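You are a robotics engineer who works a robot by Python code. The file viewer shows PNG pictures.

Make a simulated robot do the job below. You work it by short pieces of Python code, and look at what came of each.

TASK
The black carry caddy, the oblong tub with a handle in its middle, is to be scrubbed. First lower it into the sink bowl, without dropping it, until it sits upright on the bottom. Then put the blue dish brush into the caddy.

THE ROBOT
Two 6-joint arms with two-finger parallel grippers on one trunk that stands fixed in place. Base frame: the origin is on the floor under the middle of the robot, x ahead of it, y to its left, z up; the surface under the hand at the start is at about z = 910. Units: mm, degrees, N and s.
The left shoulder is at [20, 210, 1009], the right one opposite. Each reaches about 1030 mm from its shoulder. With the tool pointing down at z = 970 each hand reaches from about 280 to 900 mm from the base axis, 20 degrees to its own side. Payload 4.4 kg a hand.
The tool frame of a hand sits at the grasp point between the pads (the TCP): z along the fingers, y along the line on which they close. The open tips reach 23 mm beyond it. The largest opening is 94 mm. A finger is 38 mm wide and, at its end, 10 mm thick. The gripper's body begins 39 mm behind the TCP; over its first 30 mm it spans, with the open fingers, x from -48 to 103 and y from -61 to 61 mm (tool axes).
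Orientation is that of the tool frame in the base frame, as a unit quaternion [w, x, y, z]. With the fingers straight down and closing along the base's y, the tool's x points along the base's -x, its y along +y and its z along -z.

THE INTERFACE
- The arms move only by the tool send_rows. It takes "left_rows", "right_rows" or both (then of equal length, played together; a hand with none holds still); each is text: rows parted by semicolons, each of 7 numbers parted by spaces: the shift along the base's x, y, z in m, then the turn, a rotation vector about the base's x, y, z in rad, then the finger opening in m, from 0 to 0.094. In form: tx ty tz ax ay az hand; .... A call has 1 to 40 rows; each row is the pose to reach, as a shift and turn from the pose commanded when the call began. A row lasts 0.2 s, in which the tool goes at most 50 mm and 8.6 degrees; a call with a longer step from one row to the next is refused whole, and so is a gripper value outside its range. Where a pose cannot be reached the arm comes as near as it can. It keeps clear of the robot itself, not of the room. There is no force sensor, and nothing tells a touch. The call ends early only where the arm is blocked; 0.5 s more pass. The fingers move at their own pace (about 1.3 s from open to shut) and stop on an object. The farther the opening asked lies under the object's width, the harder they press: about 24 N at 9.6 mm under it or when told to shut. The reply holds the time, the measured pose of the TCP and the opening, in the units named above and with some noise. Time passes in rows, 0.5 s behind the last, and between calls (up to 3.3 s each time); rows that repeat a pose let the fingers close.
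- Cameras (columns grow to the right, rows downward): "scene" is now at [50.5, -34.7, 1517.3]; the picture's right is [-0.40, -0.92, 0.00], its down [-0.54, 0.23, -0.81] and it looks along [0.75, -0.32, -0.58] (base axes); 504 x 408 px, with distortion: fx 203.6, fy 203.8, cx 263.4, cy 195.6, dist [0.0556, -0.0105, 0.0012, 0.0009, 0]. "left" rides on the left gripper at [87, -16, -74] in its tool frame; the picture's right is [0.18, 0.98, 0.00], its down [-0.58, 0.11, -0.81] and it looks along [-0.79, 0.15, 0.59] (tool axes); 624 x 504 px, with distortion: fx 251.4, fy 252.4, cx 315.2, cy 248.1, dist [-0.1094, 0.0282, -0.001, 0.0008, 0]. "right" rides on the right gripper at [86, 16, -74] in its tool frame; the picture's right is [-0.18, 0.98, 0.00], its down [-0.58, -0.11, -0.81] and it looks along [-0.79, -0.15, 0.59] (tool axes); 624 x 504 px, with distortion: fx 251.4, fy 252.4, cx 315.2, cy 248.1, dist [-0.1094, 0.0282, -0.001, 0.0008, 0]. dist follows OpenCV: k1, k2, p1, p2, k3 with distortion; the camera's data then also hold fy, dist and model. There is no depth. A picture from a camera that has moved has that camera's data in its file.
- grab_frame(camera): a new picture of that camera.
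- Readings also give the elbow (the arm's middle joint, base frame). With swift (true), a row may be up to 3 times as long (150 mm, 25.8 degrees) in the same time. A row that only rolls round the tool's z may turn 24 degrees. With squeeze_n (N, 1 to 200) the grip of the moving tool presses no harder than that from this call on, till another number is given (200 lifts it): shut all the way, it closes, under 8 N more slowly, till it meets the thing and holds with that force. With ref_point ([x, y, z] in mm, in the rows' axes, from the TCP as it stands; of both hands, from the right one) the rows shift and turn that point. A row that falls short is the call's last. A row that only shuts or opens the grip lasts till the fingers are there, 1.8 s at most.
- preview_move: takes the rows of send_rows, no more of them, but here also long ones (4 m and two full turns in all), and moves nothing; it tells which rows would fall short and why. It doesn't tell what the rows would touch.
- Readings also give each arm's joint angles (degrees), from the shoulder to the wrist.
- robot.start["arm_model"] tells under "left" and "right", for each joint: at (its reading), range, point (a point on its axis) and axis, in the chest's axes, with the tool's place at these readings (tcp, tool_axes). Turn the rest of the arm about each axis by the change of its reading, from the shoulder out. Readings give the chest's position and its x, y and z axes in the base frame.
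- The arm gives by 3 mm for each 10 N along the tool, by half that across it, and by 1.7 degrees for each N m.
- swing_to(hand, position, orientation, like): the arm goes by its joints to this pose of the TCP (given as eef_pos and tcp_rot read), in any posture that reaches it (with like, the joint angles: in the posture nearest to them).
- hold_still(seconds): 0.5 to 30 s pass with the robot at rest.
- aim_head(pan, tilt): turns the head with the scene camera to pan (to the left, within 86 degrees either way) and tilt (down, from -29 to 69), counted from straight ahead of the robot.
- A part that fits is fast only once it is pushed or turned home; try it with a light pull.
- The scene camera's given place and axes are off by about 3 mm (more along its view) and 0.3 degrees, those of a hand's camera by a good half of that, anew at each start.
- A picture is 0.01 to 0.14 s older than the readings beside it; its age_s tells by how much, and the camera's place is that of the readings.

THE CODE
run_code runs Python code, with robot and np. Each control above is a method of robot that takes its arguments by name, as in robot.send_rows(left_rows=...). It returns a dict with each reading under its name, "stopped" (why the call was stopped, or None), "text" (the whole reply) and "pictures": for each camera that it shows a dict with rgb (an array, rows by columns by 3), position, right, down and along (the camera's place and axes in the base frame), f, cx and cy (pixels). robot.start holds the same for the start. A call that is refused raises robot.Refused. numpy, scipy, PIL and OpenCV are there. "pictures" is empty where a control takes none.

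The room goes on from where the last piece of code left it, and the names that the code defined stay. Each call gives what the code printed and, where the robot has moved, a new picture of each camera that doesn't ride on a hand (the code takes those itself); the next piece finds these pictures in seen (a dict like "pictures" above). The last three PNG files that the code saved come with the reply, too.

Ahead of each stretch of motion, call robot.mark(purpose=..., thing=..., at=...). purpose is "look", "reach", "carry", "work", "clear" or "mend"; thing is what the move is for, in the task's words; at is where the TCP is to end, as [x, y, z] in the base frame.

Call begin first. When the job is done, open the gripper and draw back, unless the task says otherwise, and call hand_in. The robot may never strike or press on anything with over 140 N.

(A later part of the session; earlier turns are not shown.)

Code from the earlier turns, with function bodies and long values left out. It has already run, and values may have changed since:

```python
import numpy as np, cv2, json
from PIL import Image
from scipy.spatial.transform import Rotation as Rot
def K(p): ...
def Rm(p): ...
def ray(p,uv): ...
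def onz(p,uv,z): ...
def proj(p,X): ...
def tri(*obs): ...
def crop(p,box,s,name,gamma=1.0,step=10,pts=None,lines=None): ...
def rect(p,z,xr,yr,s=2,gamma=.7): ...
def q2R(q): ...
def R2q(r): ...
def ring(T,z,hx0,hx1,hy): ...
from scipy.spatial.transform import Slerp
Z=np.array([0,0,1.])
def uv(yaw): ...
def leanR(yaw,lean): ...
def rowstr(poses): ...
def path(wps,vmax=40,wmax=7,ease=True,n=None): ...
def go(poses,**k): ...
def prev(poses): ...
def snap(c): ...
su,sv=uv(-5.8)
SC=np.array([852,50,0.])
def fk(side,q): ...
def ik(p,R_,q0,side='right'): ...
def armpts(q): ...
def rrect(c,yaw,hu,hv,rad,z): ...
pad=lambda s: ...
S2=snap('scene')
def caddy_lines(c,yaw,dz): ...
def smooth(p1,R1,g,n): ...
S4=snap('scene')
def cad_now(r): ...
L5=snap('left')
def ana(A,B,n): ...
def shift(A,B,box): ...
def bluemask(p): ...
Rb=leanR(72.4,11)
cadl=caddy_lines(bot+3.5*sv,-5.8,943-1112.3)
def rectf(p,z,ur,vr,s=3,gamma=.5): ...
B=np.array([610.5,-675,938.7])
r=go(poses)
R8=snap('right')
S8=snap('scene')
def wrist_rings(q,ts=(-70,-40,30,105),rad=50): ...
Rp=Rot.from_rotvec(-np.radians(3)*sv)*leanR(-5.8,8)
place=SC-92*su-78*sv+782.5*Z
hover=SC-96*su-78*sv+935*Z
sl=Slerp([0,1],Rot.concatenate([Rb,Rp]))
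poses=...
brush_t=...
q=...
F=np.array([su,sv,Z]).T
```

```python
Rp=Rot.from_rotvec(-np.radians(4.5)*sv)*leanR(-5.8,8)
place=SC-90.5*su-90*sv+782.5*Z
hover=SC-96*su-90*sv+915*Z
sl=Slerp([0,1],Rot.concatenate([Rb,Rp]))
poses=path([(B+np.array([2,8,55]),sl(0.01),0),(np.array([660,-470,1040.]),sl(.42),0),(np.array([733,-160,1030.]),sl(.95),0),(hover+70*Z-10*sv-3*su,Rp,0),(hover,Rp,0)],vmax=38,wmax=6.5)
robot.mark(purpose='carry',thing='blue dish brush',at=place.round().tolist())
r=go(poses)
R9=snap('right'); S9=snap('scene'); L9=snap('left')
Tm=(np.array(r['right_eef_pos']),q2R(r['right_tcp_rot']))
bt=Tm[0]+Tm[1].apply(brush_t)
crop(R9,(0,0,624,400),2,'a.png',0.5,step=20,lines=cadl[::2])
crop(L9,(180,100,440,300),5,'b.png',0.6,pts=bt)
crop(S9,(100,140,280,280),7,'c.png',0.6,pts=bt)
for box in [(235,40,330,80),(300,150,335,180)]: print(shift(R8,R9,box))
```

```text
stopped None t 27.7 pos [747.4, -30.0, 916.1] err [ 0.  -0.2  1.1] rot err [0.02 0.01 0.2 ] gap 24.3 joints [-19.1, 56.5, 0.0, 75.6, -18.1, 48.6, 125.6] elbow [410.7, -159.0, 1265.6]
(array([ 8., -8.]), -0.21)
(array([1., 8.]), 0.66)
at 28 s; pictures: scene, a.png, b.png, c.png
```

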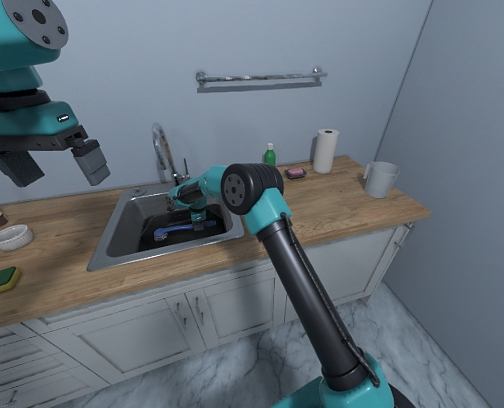

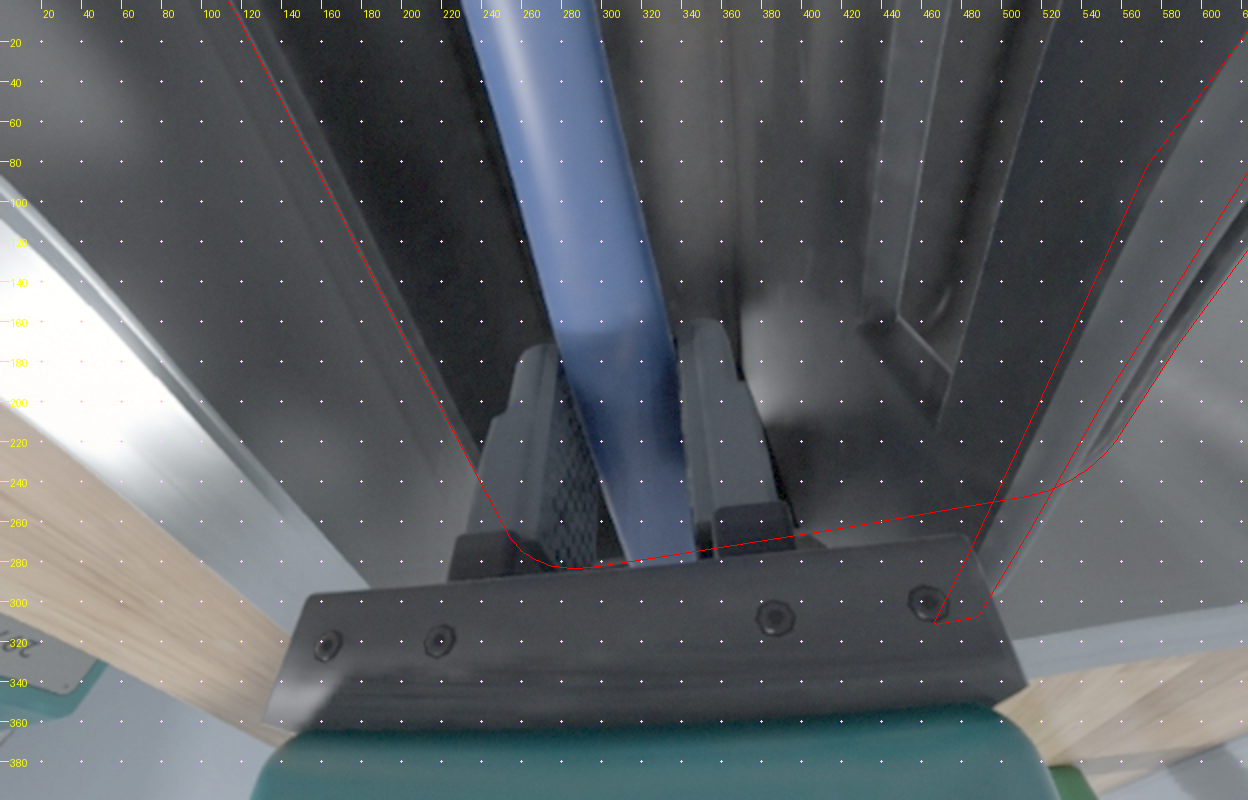

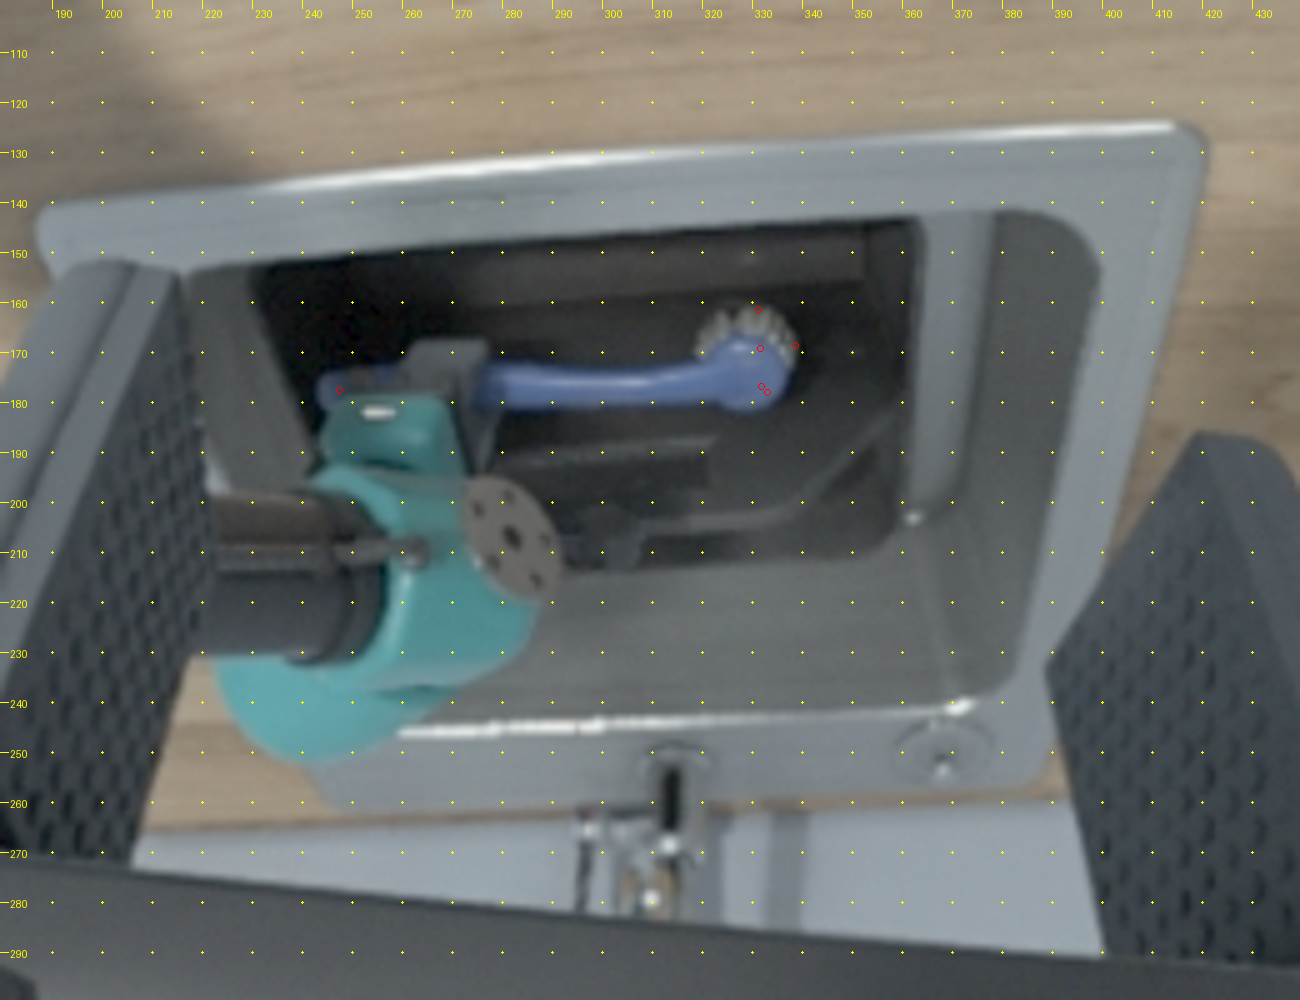

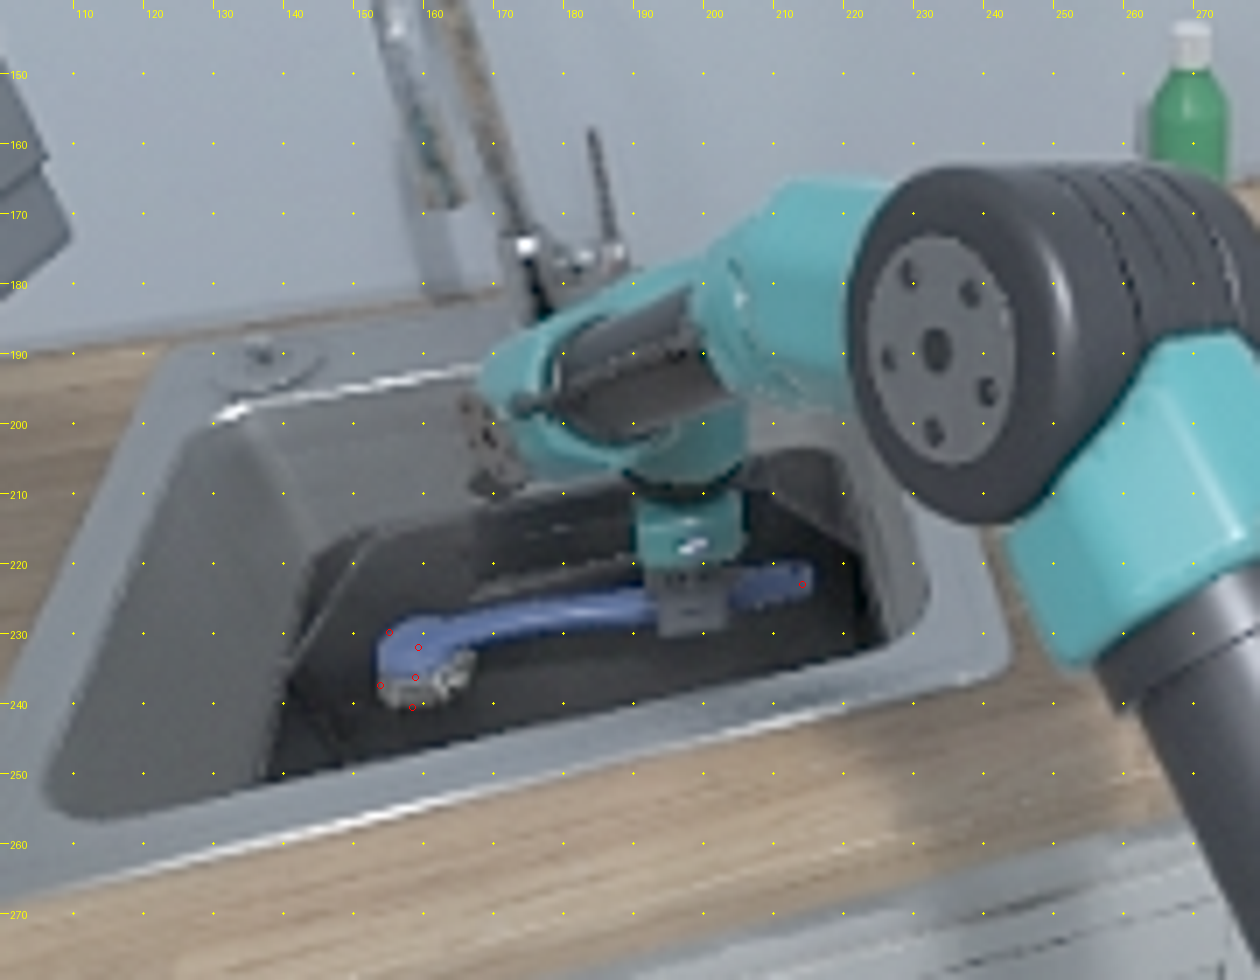

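```python
for nm,px,z in [('front rim inner',(137,0),862),('front rim inner',(186,110),862),('front rim inner',(229,205),862),('slot bottom near edge',(445,20),889.5),('slot bottom near edge',(431,155),889.5),('top near edge',(583,75),952),('top near edge',(520,210),952),('divider foot',(366,60),745)]:
    print(nm,((onz(R9,px,z)-SC)@F).round(1))
rectf(R9,862,(-180,20),(-200,0),4).save('a.png')
rectf(R9,952,(-120,0),(-140,0),6).save('b.png')
for zz,uu in [(915,-96),(860,-94.5),(820,-92.5),(782.5,-90.5)]:
    p=SC+uu*su-90*sv+zz*Z
    a=(p+Rp.apply(np.array([[x,y,z] for z in (-39,-58,-95) for y in (-51,51) for x in (-22,)],float))-SC)@F
    print(zz,a[:,[0,2]].round().tolist())
```

```text
front rim inner [-149.8    2.   862. ]
front rim inner [-151.4  -41.2  862. ]
front rim inner [-153.3 -102.3  862. ]
slot bottom near edge [-34.7 -25.9 889.5]
slot bottom near edge [-33.9 -78.3 889.5]
top near edge [-35.1 -32.6 952. ]
top near edge [-34.6 -64.5 952. ]
divider foot [-35.4 -56.4 745. ]
915 [[-150.0, 946.0], [-48.0, 954.0], [-151.0, 965.0], [-49.0, 973.0], [-154.0, 1002.0], [-52.0, 1010.0]]
860 [[-148.0, 891.0], [-46.0, 899.0], [-150.0, 910.0], [-48.0, 918.0], [-152.0, 947.0], [-51.0, 955.0]]
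820 [[-146.0, 851.0], [-44.0, 859.0], [-148.0, 870.0], [-46.0, 878.0], [-150.0, 907.0], [-49.0, 915.0]]
782.5 [[-144.0, 814.0], [-42.0, 822.0], [-146.0, 833.0], [-44.0, 841.0], [-148.0, 869.0], [-47.0, 877.0]]
at 28 s; pictures: a.png, b.png
```

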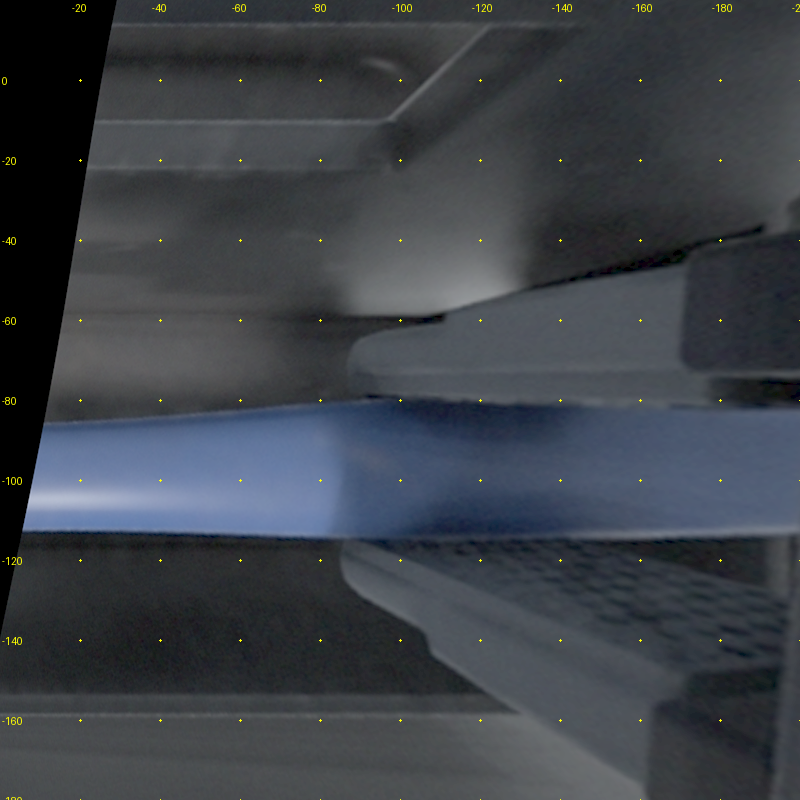

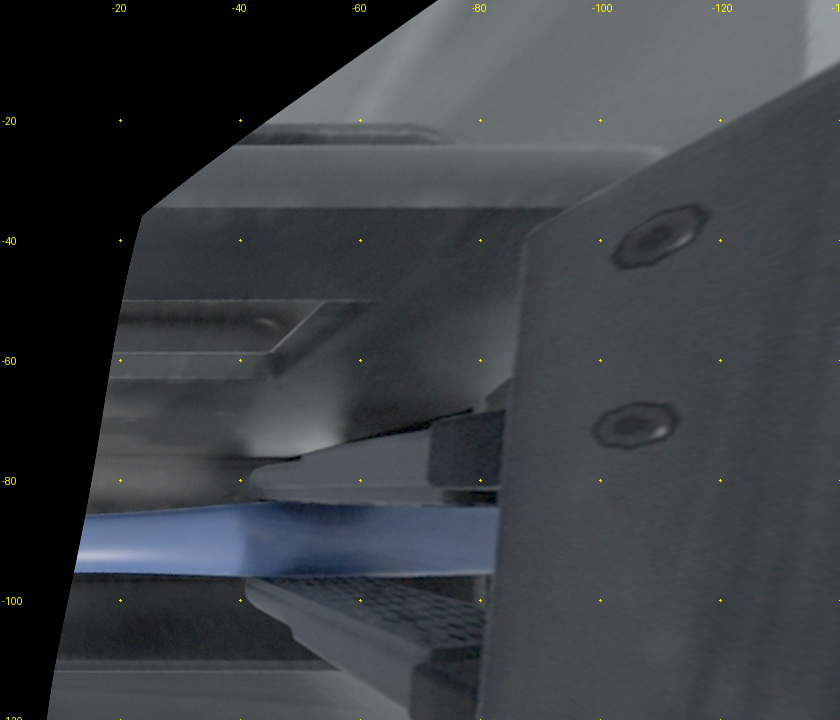

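```python
robot.mark(purpose='carry',thing='blue dish brush',at=place.round().tolist())
place=SC-90.5*su-90*sv+781.5*Z
zs=[910,897,878,858,839,822,808,797,789,784,781.5]
poses=[(SC+np.interp(z,[781.5,820,860,915],[-90.5,-92,-94,-96])*su-90*sv+z*Z,Rp,0) for z in zs]
r=go(poses)
R10=snap('right'); S10=snap('scene'); L10=snap('left')
Tm=(np.array(r['right_eef_pos']),q2R(r['right_tcp_rot']))
bt=Tm[0]+Tm[1].apply(brush_t)
ana(R9,R10,'a.png')
crop(L10,(180,100,440,300),5,'b.png',0.6,pts=bt,lines=cadl[::2])
crop(S10,(100,140,280,280),7,'c.png',0.6,lines=cadl[::2])
```

```text
stopped None t 30.2 pos [753.0, -30.6, 780.5] err [ 0.1 -0.2 -1. ] rot err [0.02 0.01 0.2 ] gap 24.3 joints [-15.3, 66.6, 0.0, 75.6, -21.9, 38.2, 127.1] elbow [446.4, -148.7, 1184.8]
at 30 s; pictures: scene, a.png, b.png, c.png
```

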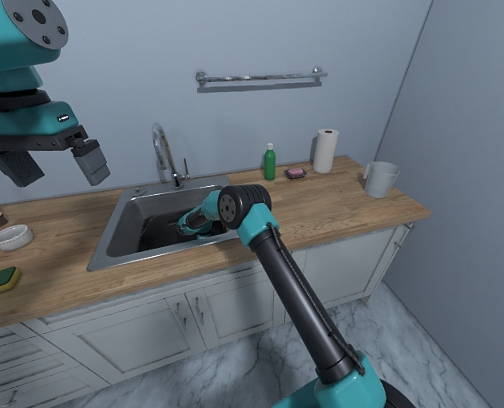

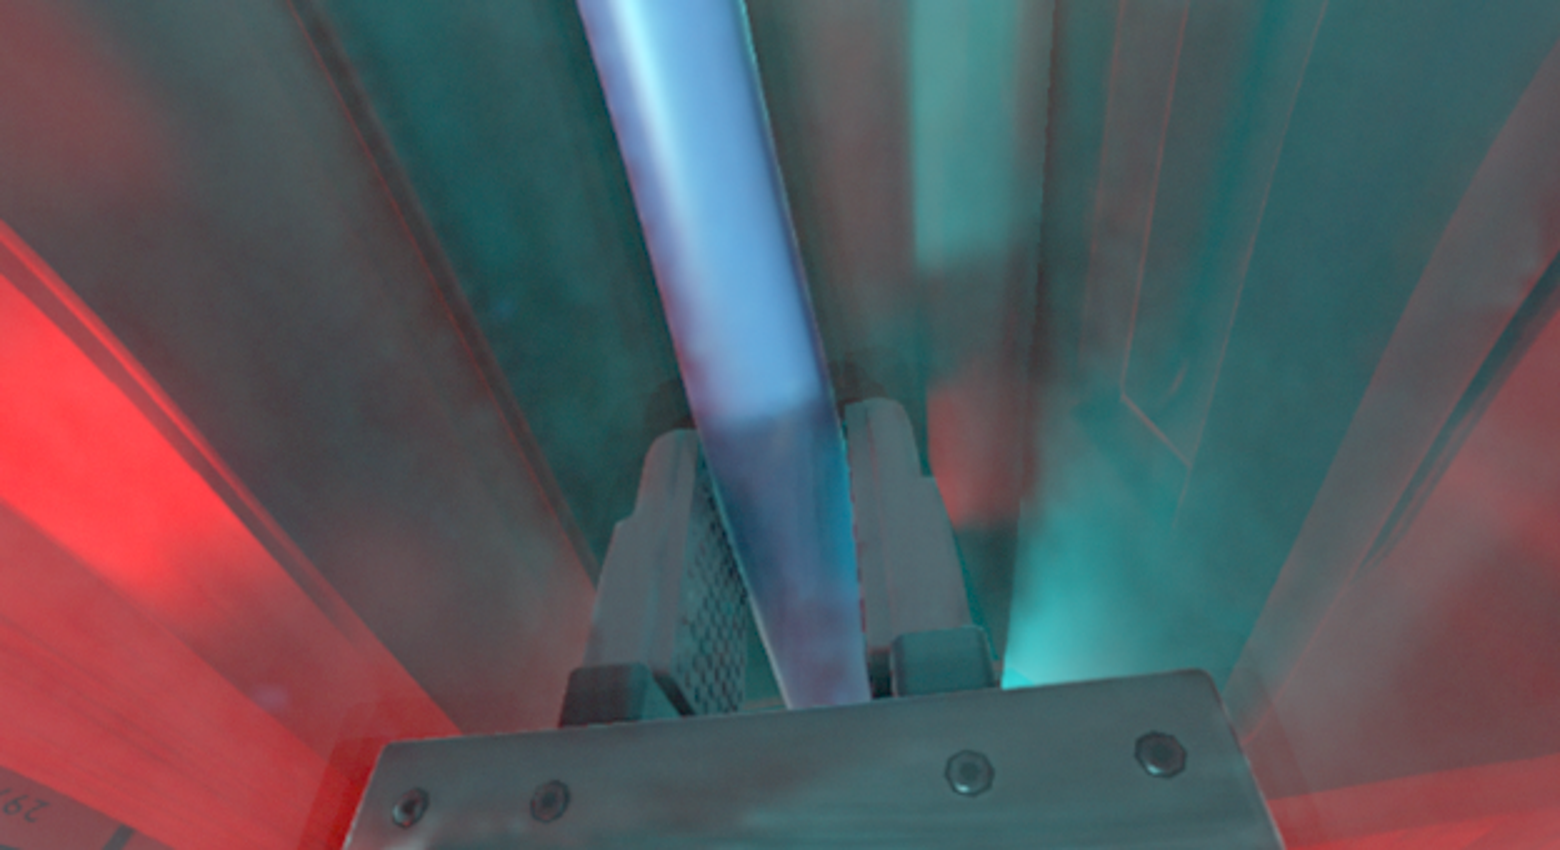

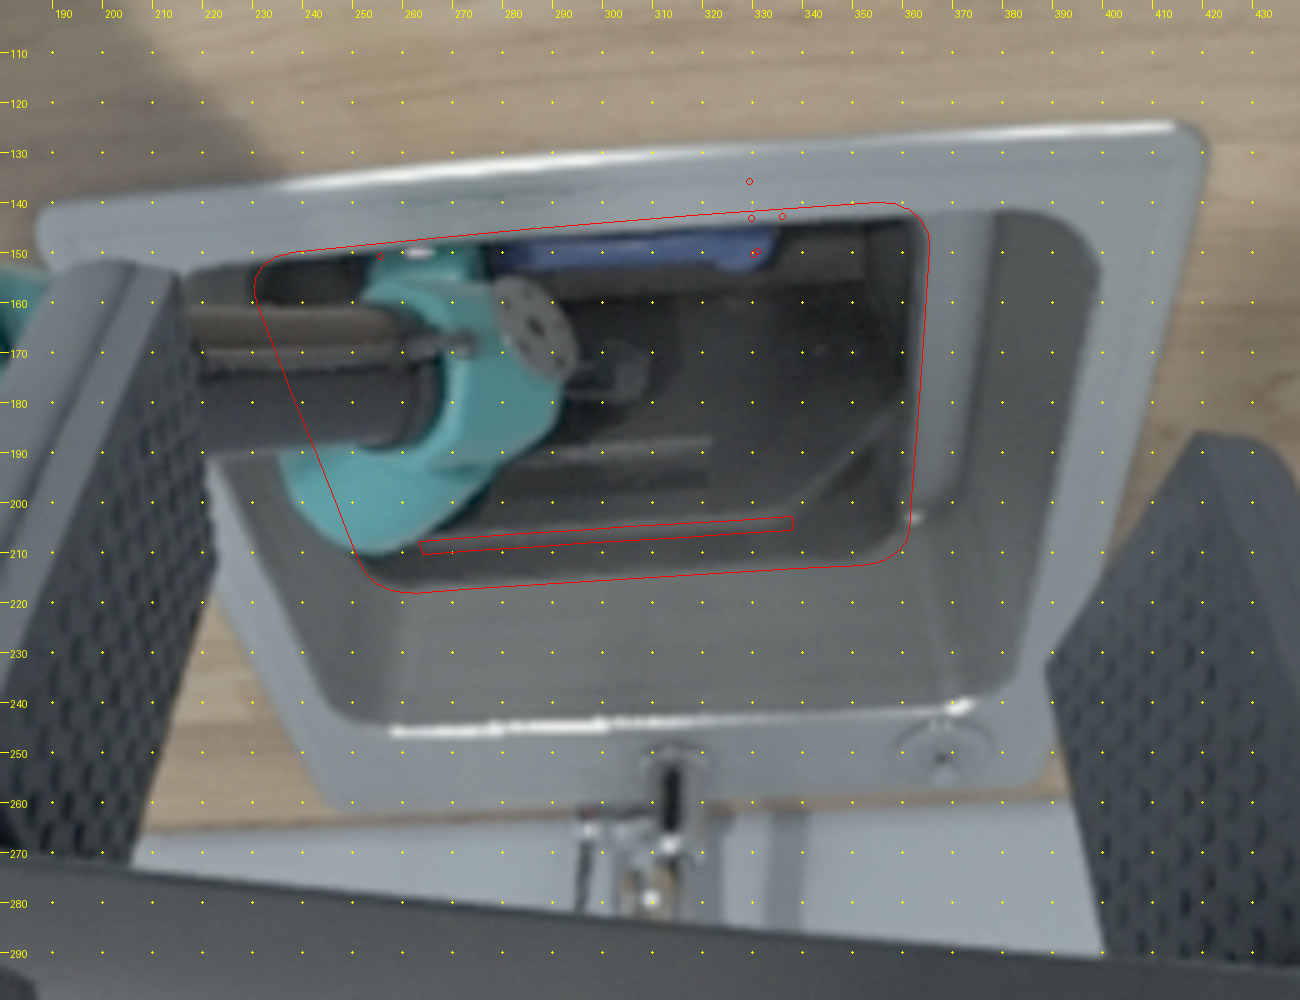

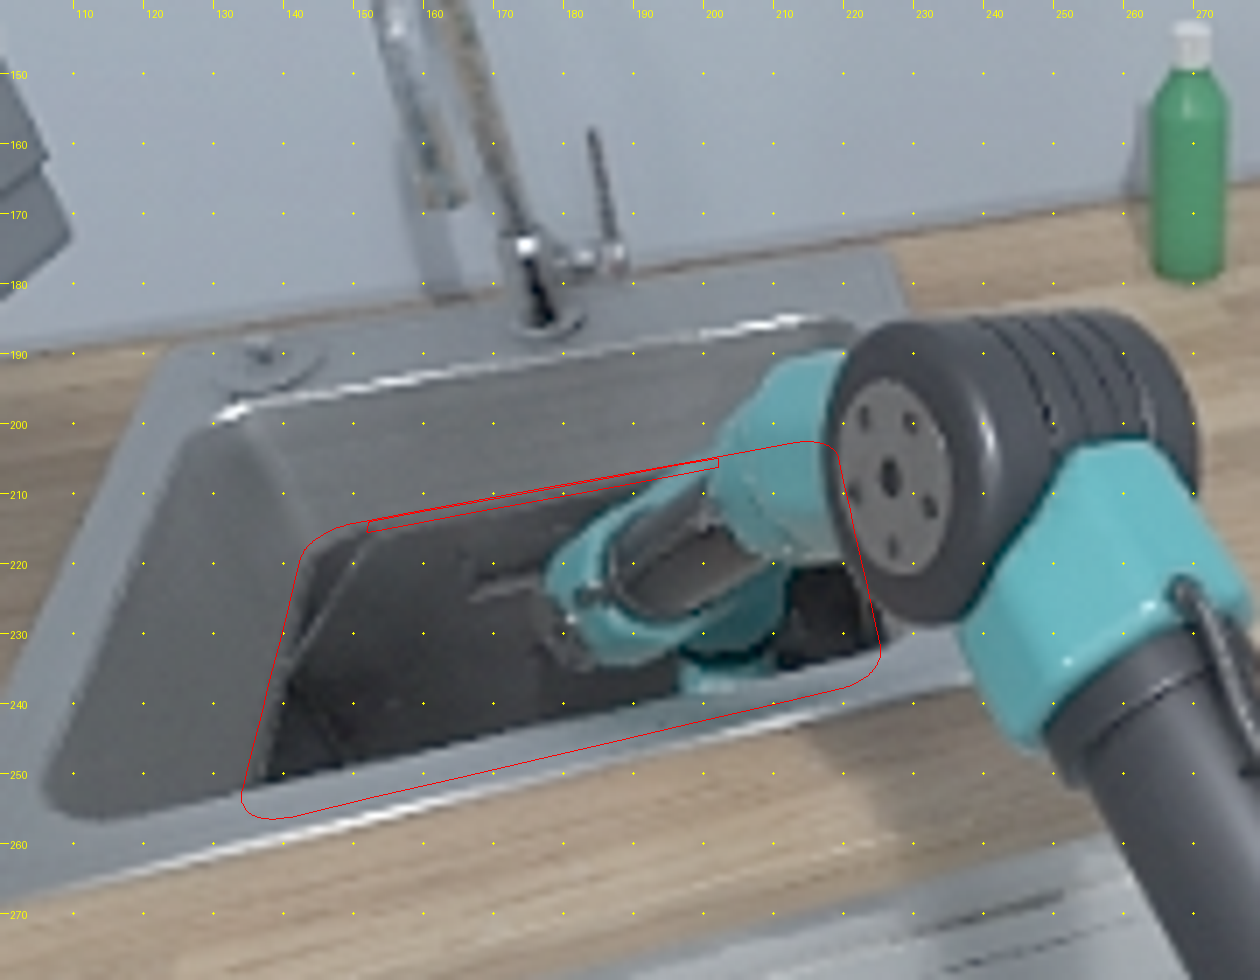

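```python
endp=SC-150*su-110*sv+1090*Z
robot.mark(purpose='clear',thing='blue dish brush',at=endp.round().tolist())
zs=[789,806,832,865,902,940,978]
poses=[(place,Rp,48)]+[(SC+np.interp(z,[781.5,820,860,915,980],[-90.5,-92,-94,-96,-100])*su-90*sv+z*Z,Rp,48) for z in zs]
poses+=[(SC+u_*su+v_*sv+z*Z,Rp,g) for u_,v_,z,g in [(-110,-94,1014,60),(-124,-100,1046,74),(-138,-105,1071,88),(-147,-109,1085,94),(-150,-110,1090,94)]]
r=go(poses)
R11=snap('right'); S11=snap('scene'); L11=snap('left')
crop(R11,(0,0,624,400),2,'a.png',0.6,step=20,lines=cadl[::2])
crop(L11,(180,100,440,300),5,'b.png',0.6,lines=cadl[::2])
Image.fromarray(S11['rgb']).resize((1512,1224),Image.LANCZOS).save('c.png')
```

```text
stopped None t 33.6 pos [691.2, -43.7, 1090.5] err [-0.5  0.6  0.5] rot err [ 0.09 -0.39  0.1 ] gap 94.0 joints [-24.3, 40.9, 0.0, 79.4, -15.6, 60.6, 126.5] elbow [325.3, -191.1, 1359.7]
at 34 s; pictures: scene, a.png, b.png, c.png
```

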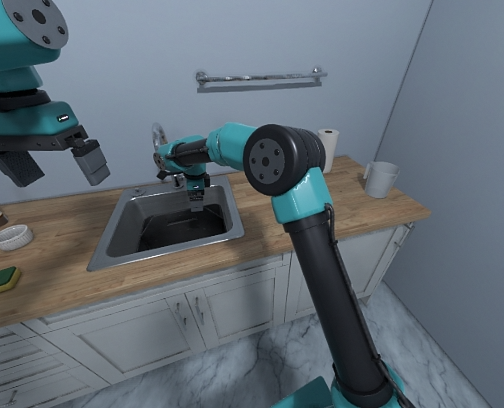

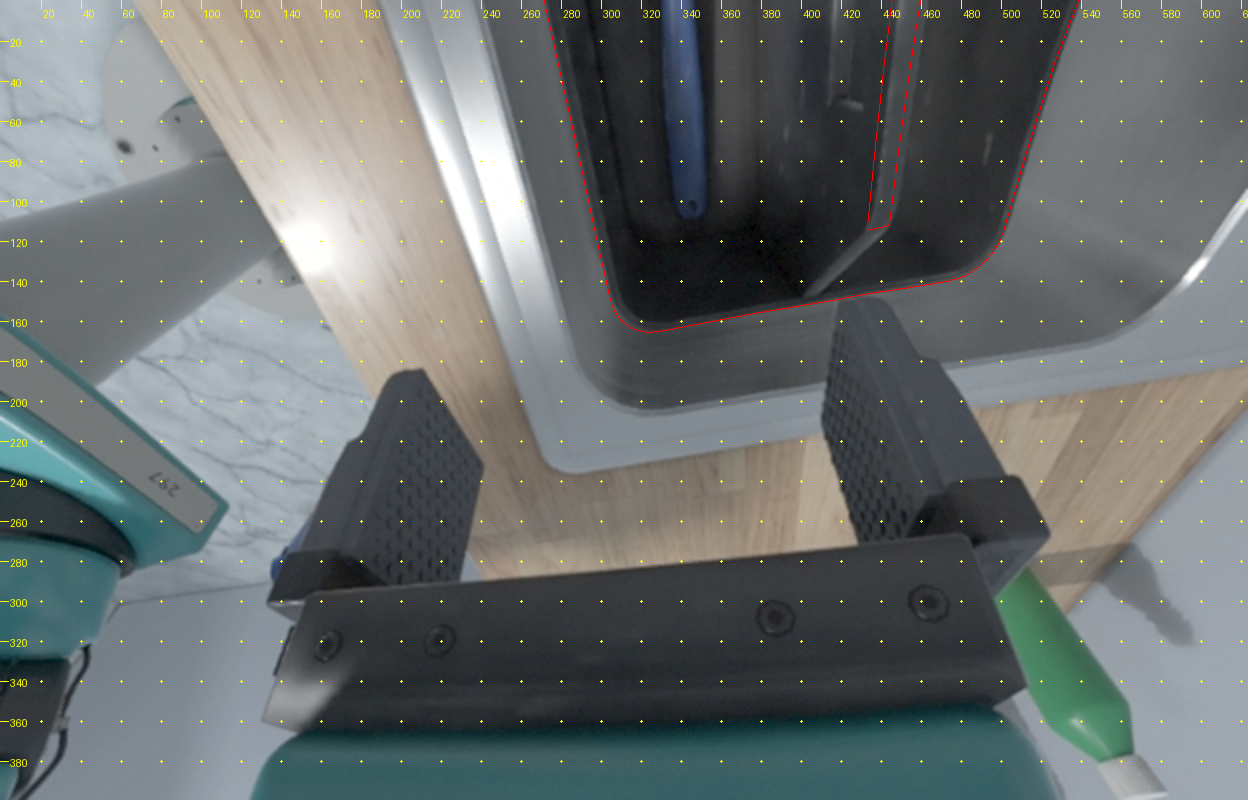

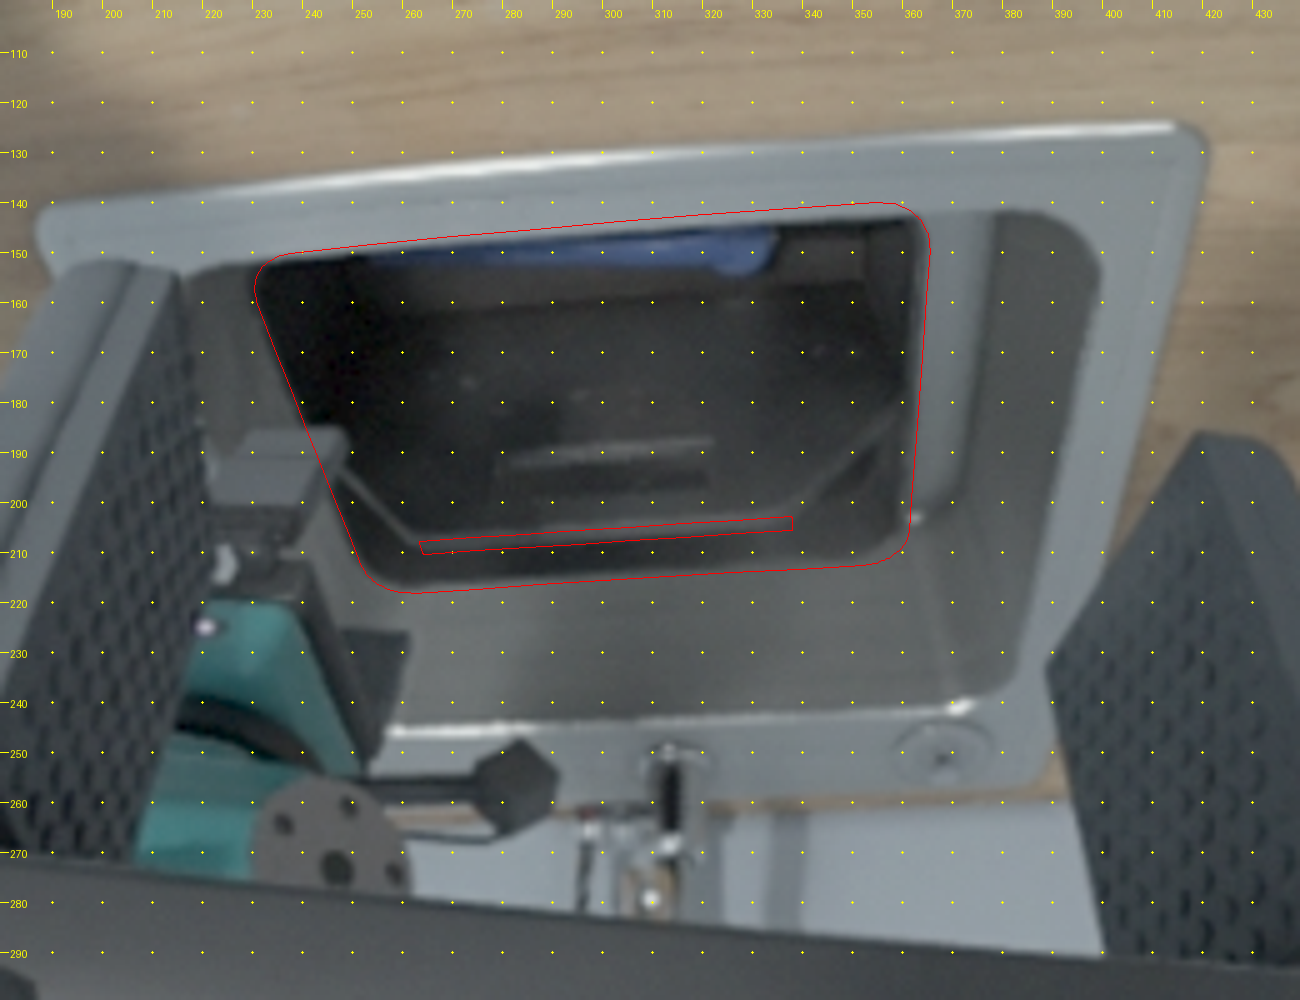

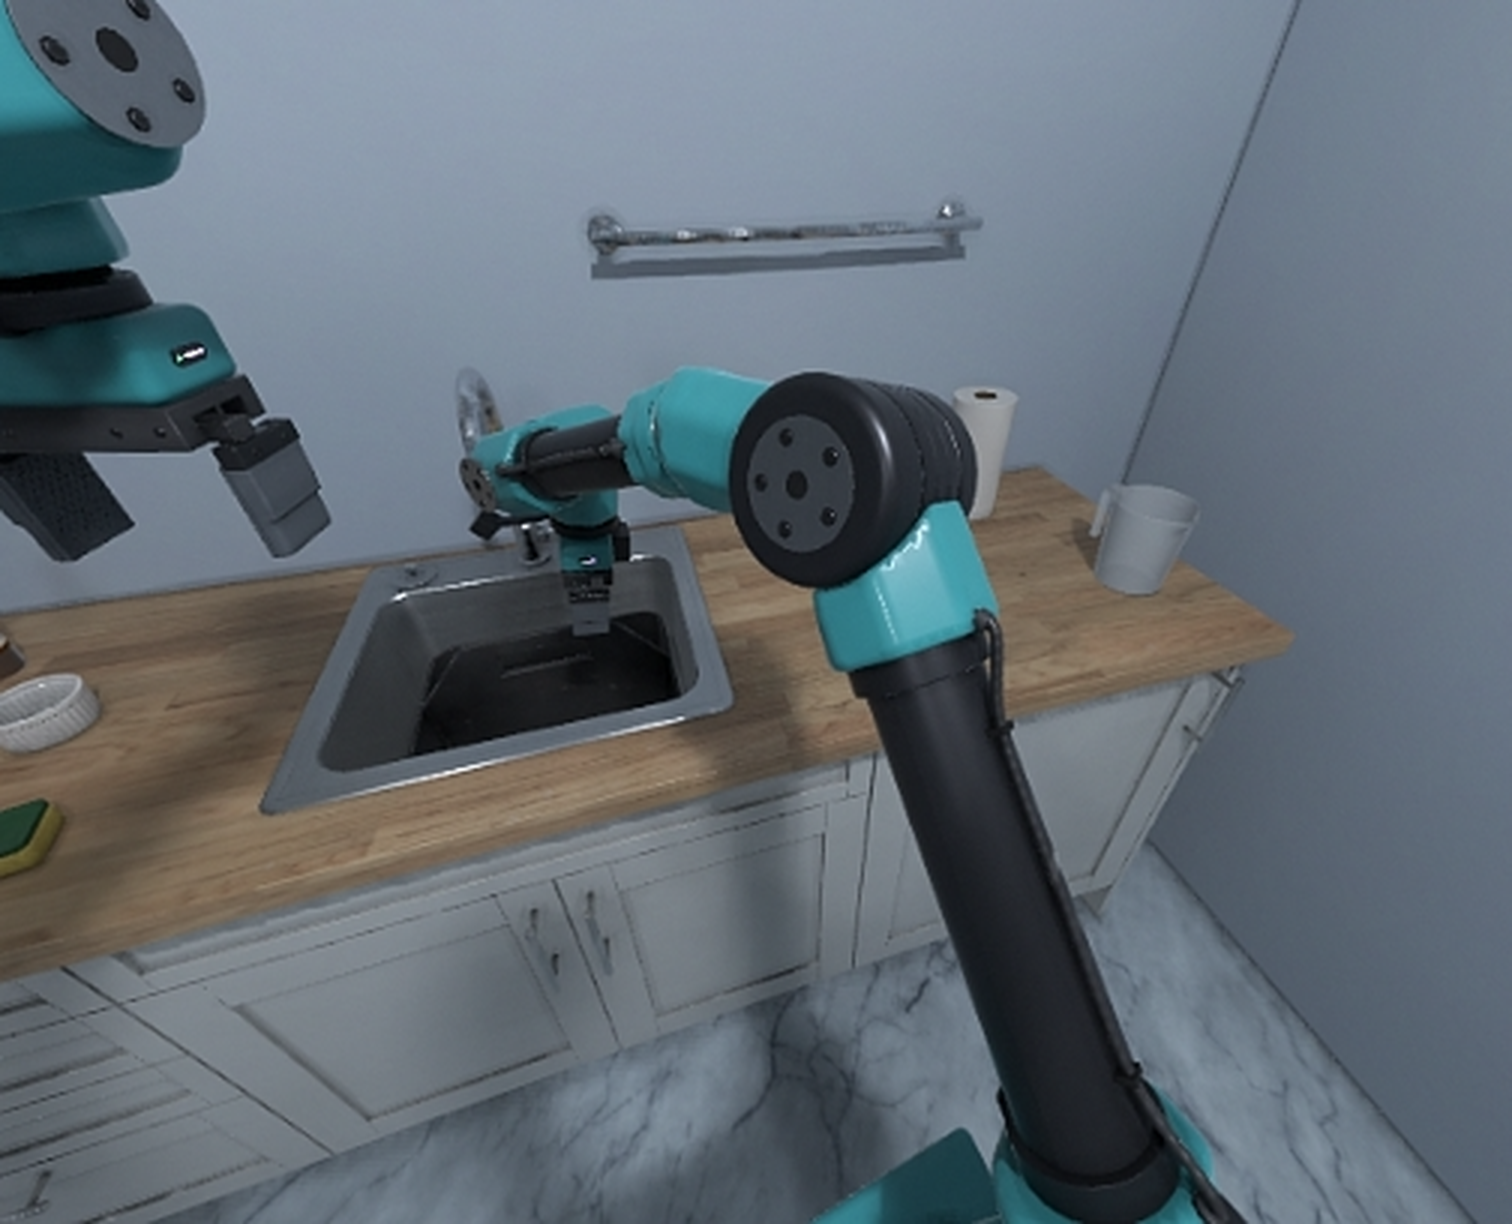

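Request:
hand_in()

```text
Handed in.
```

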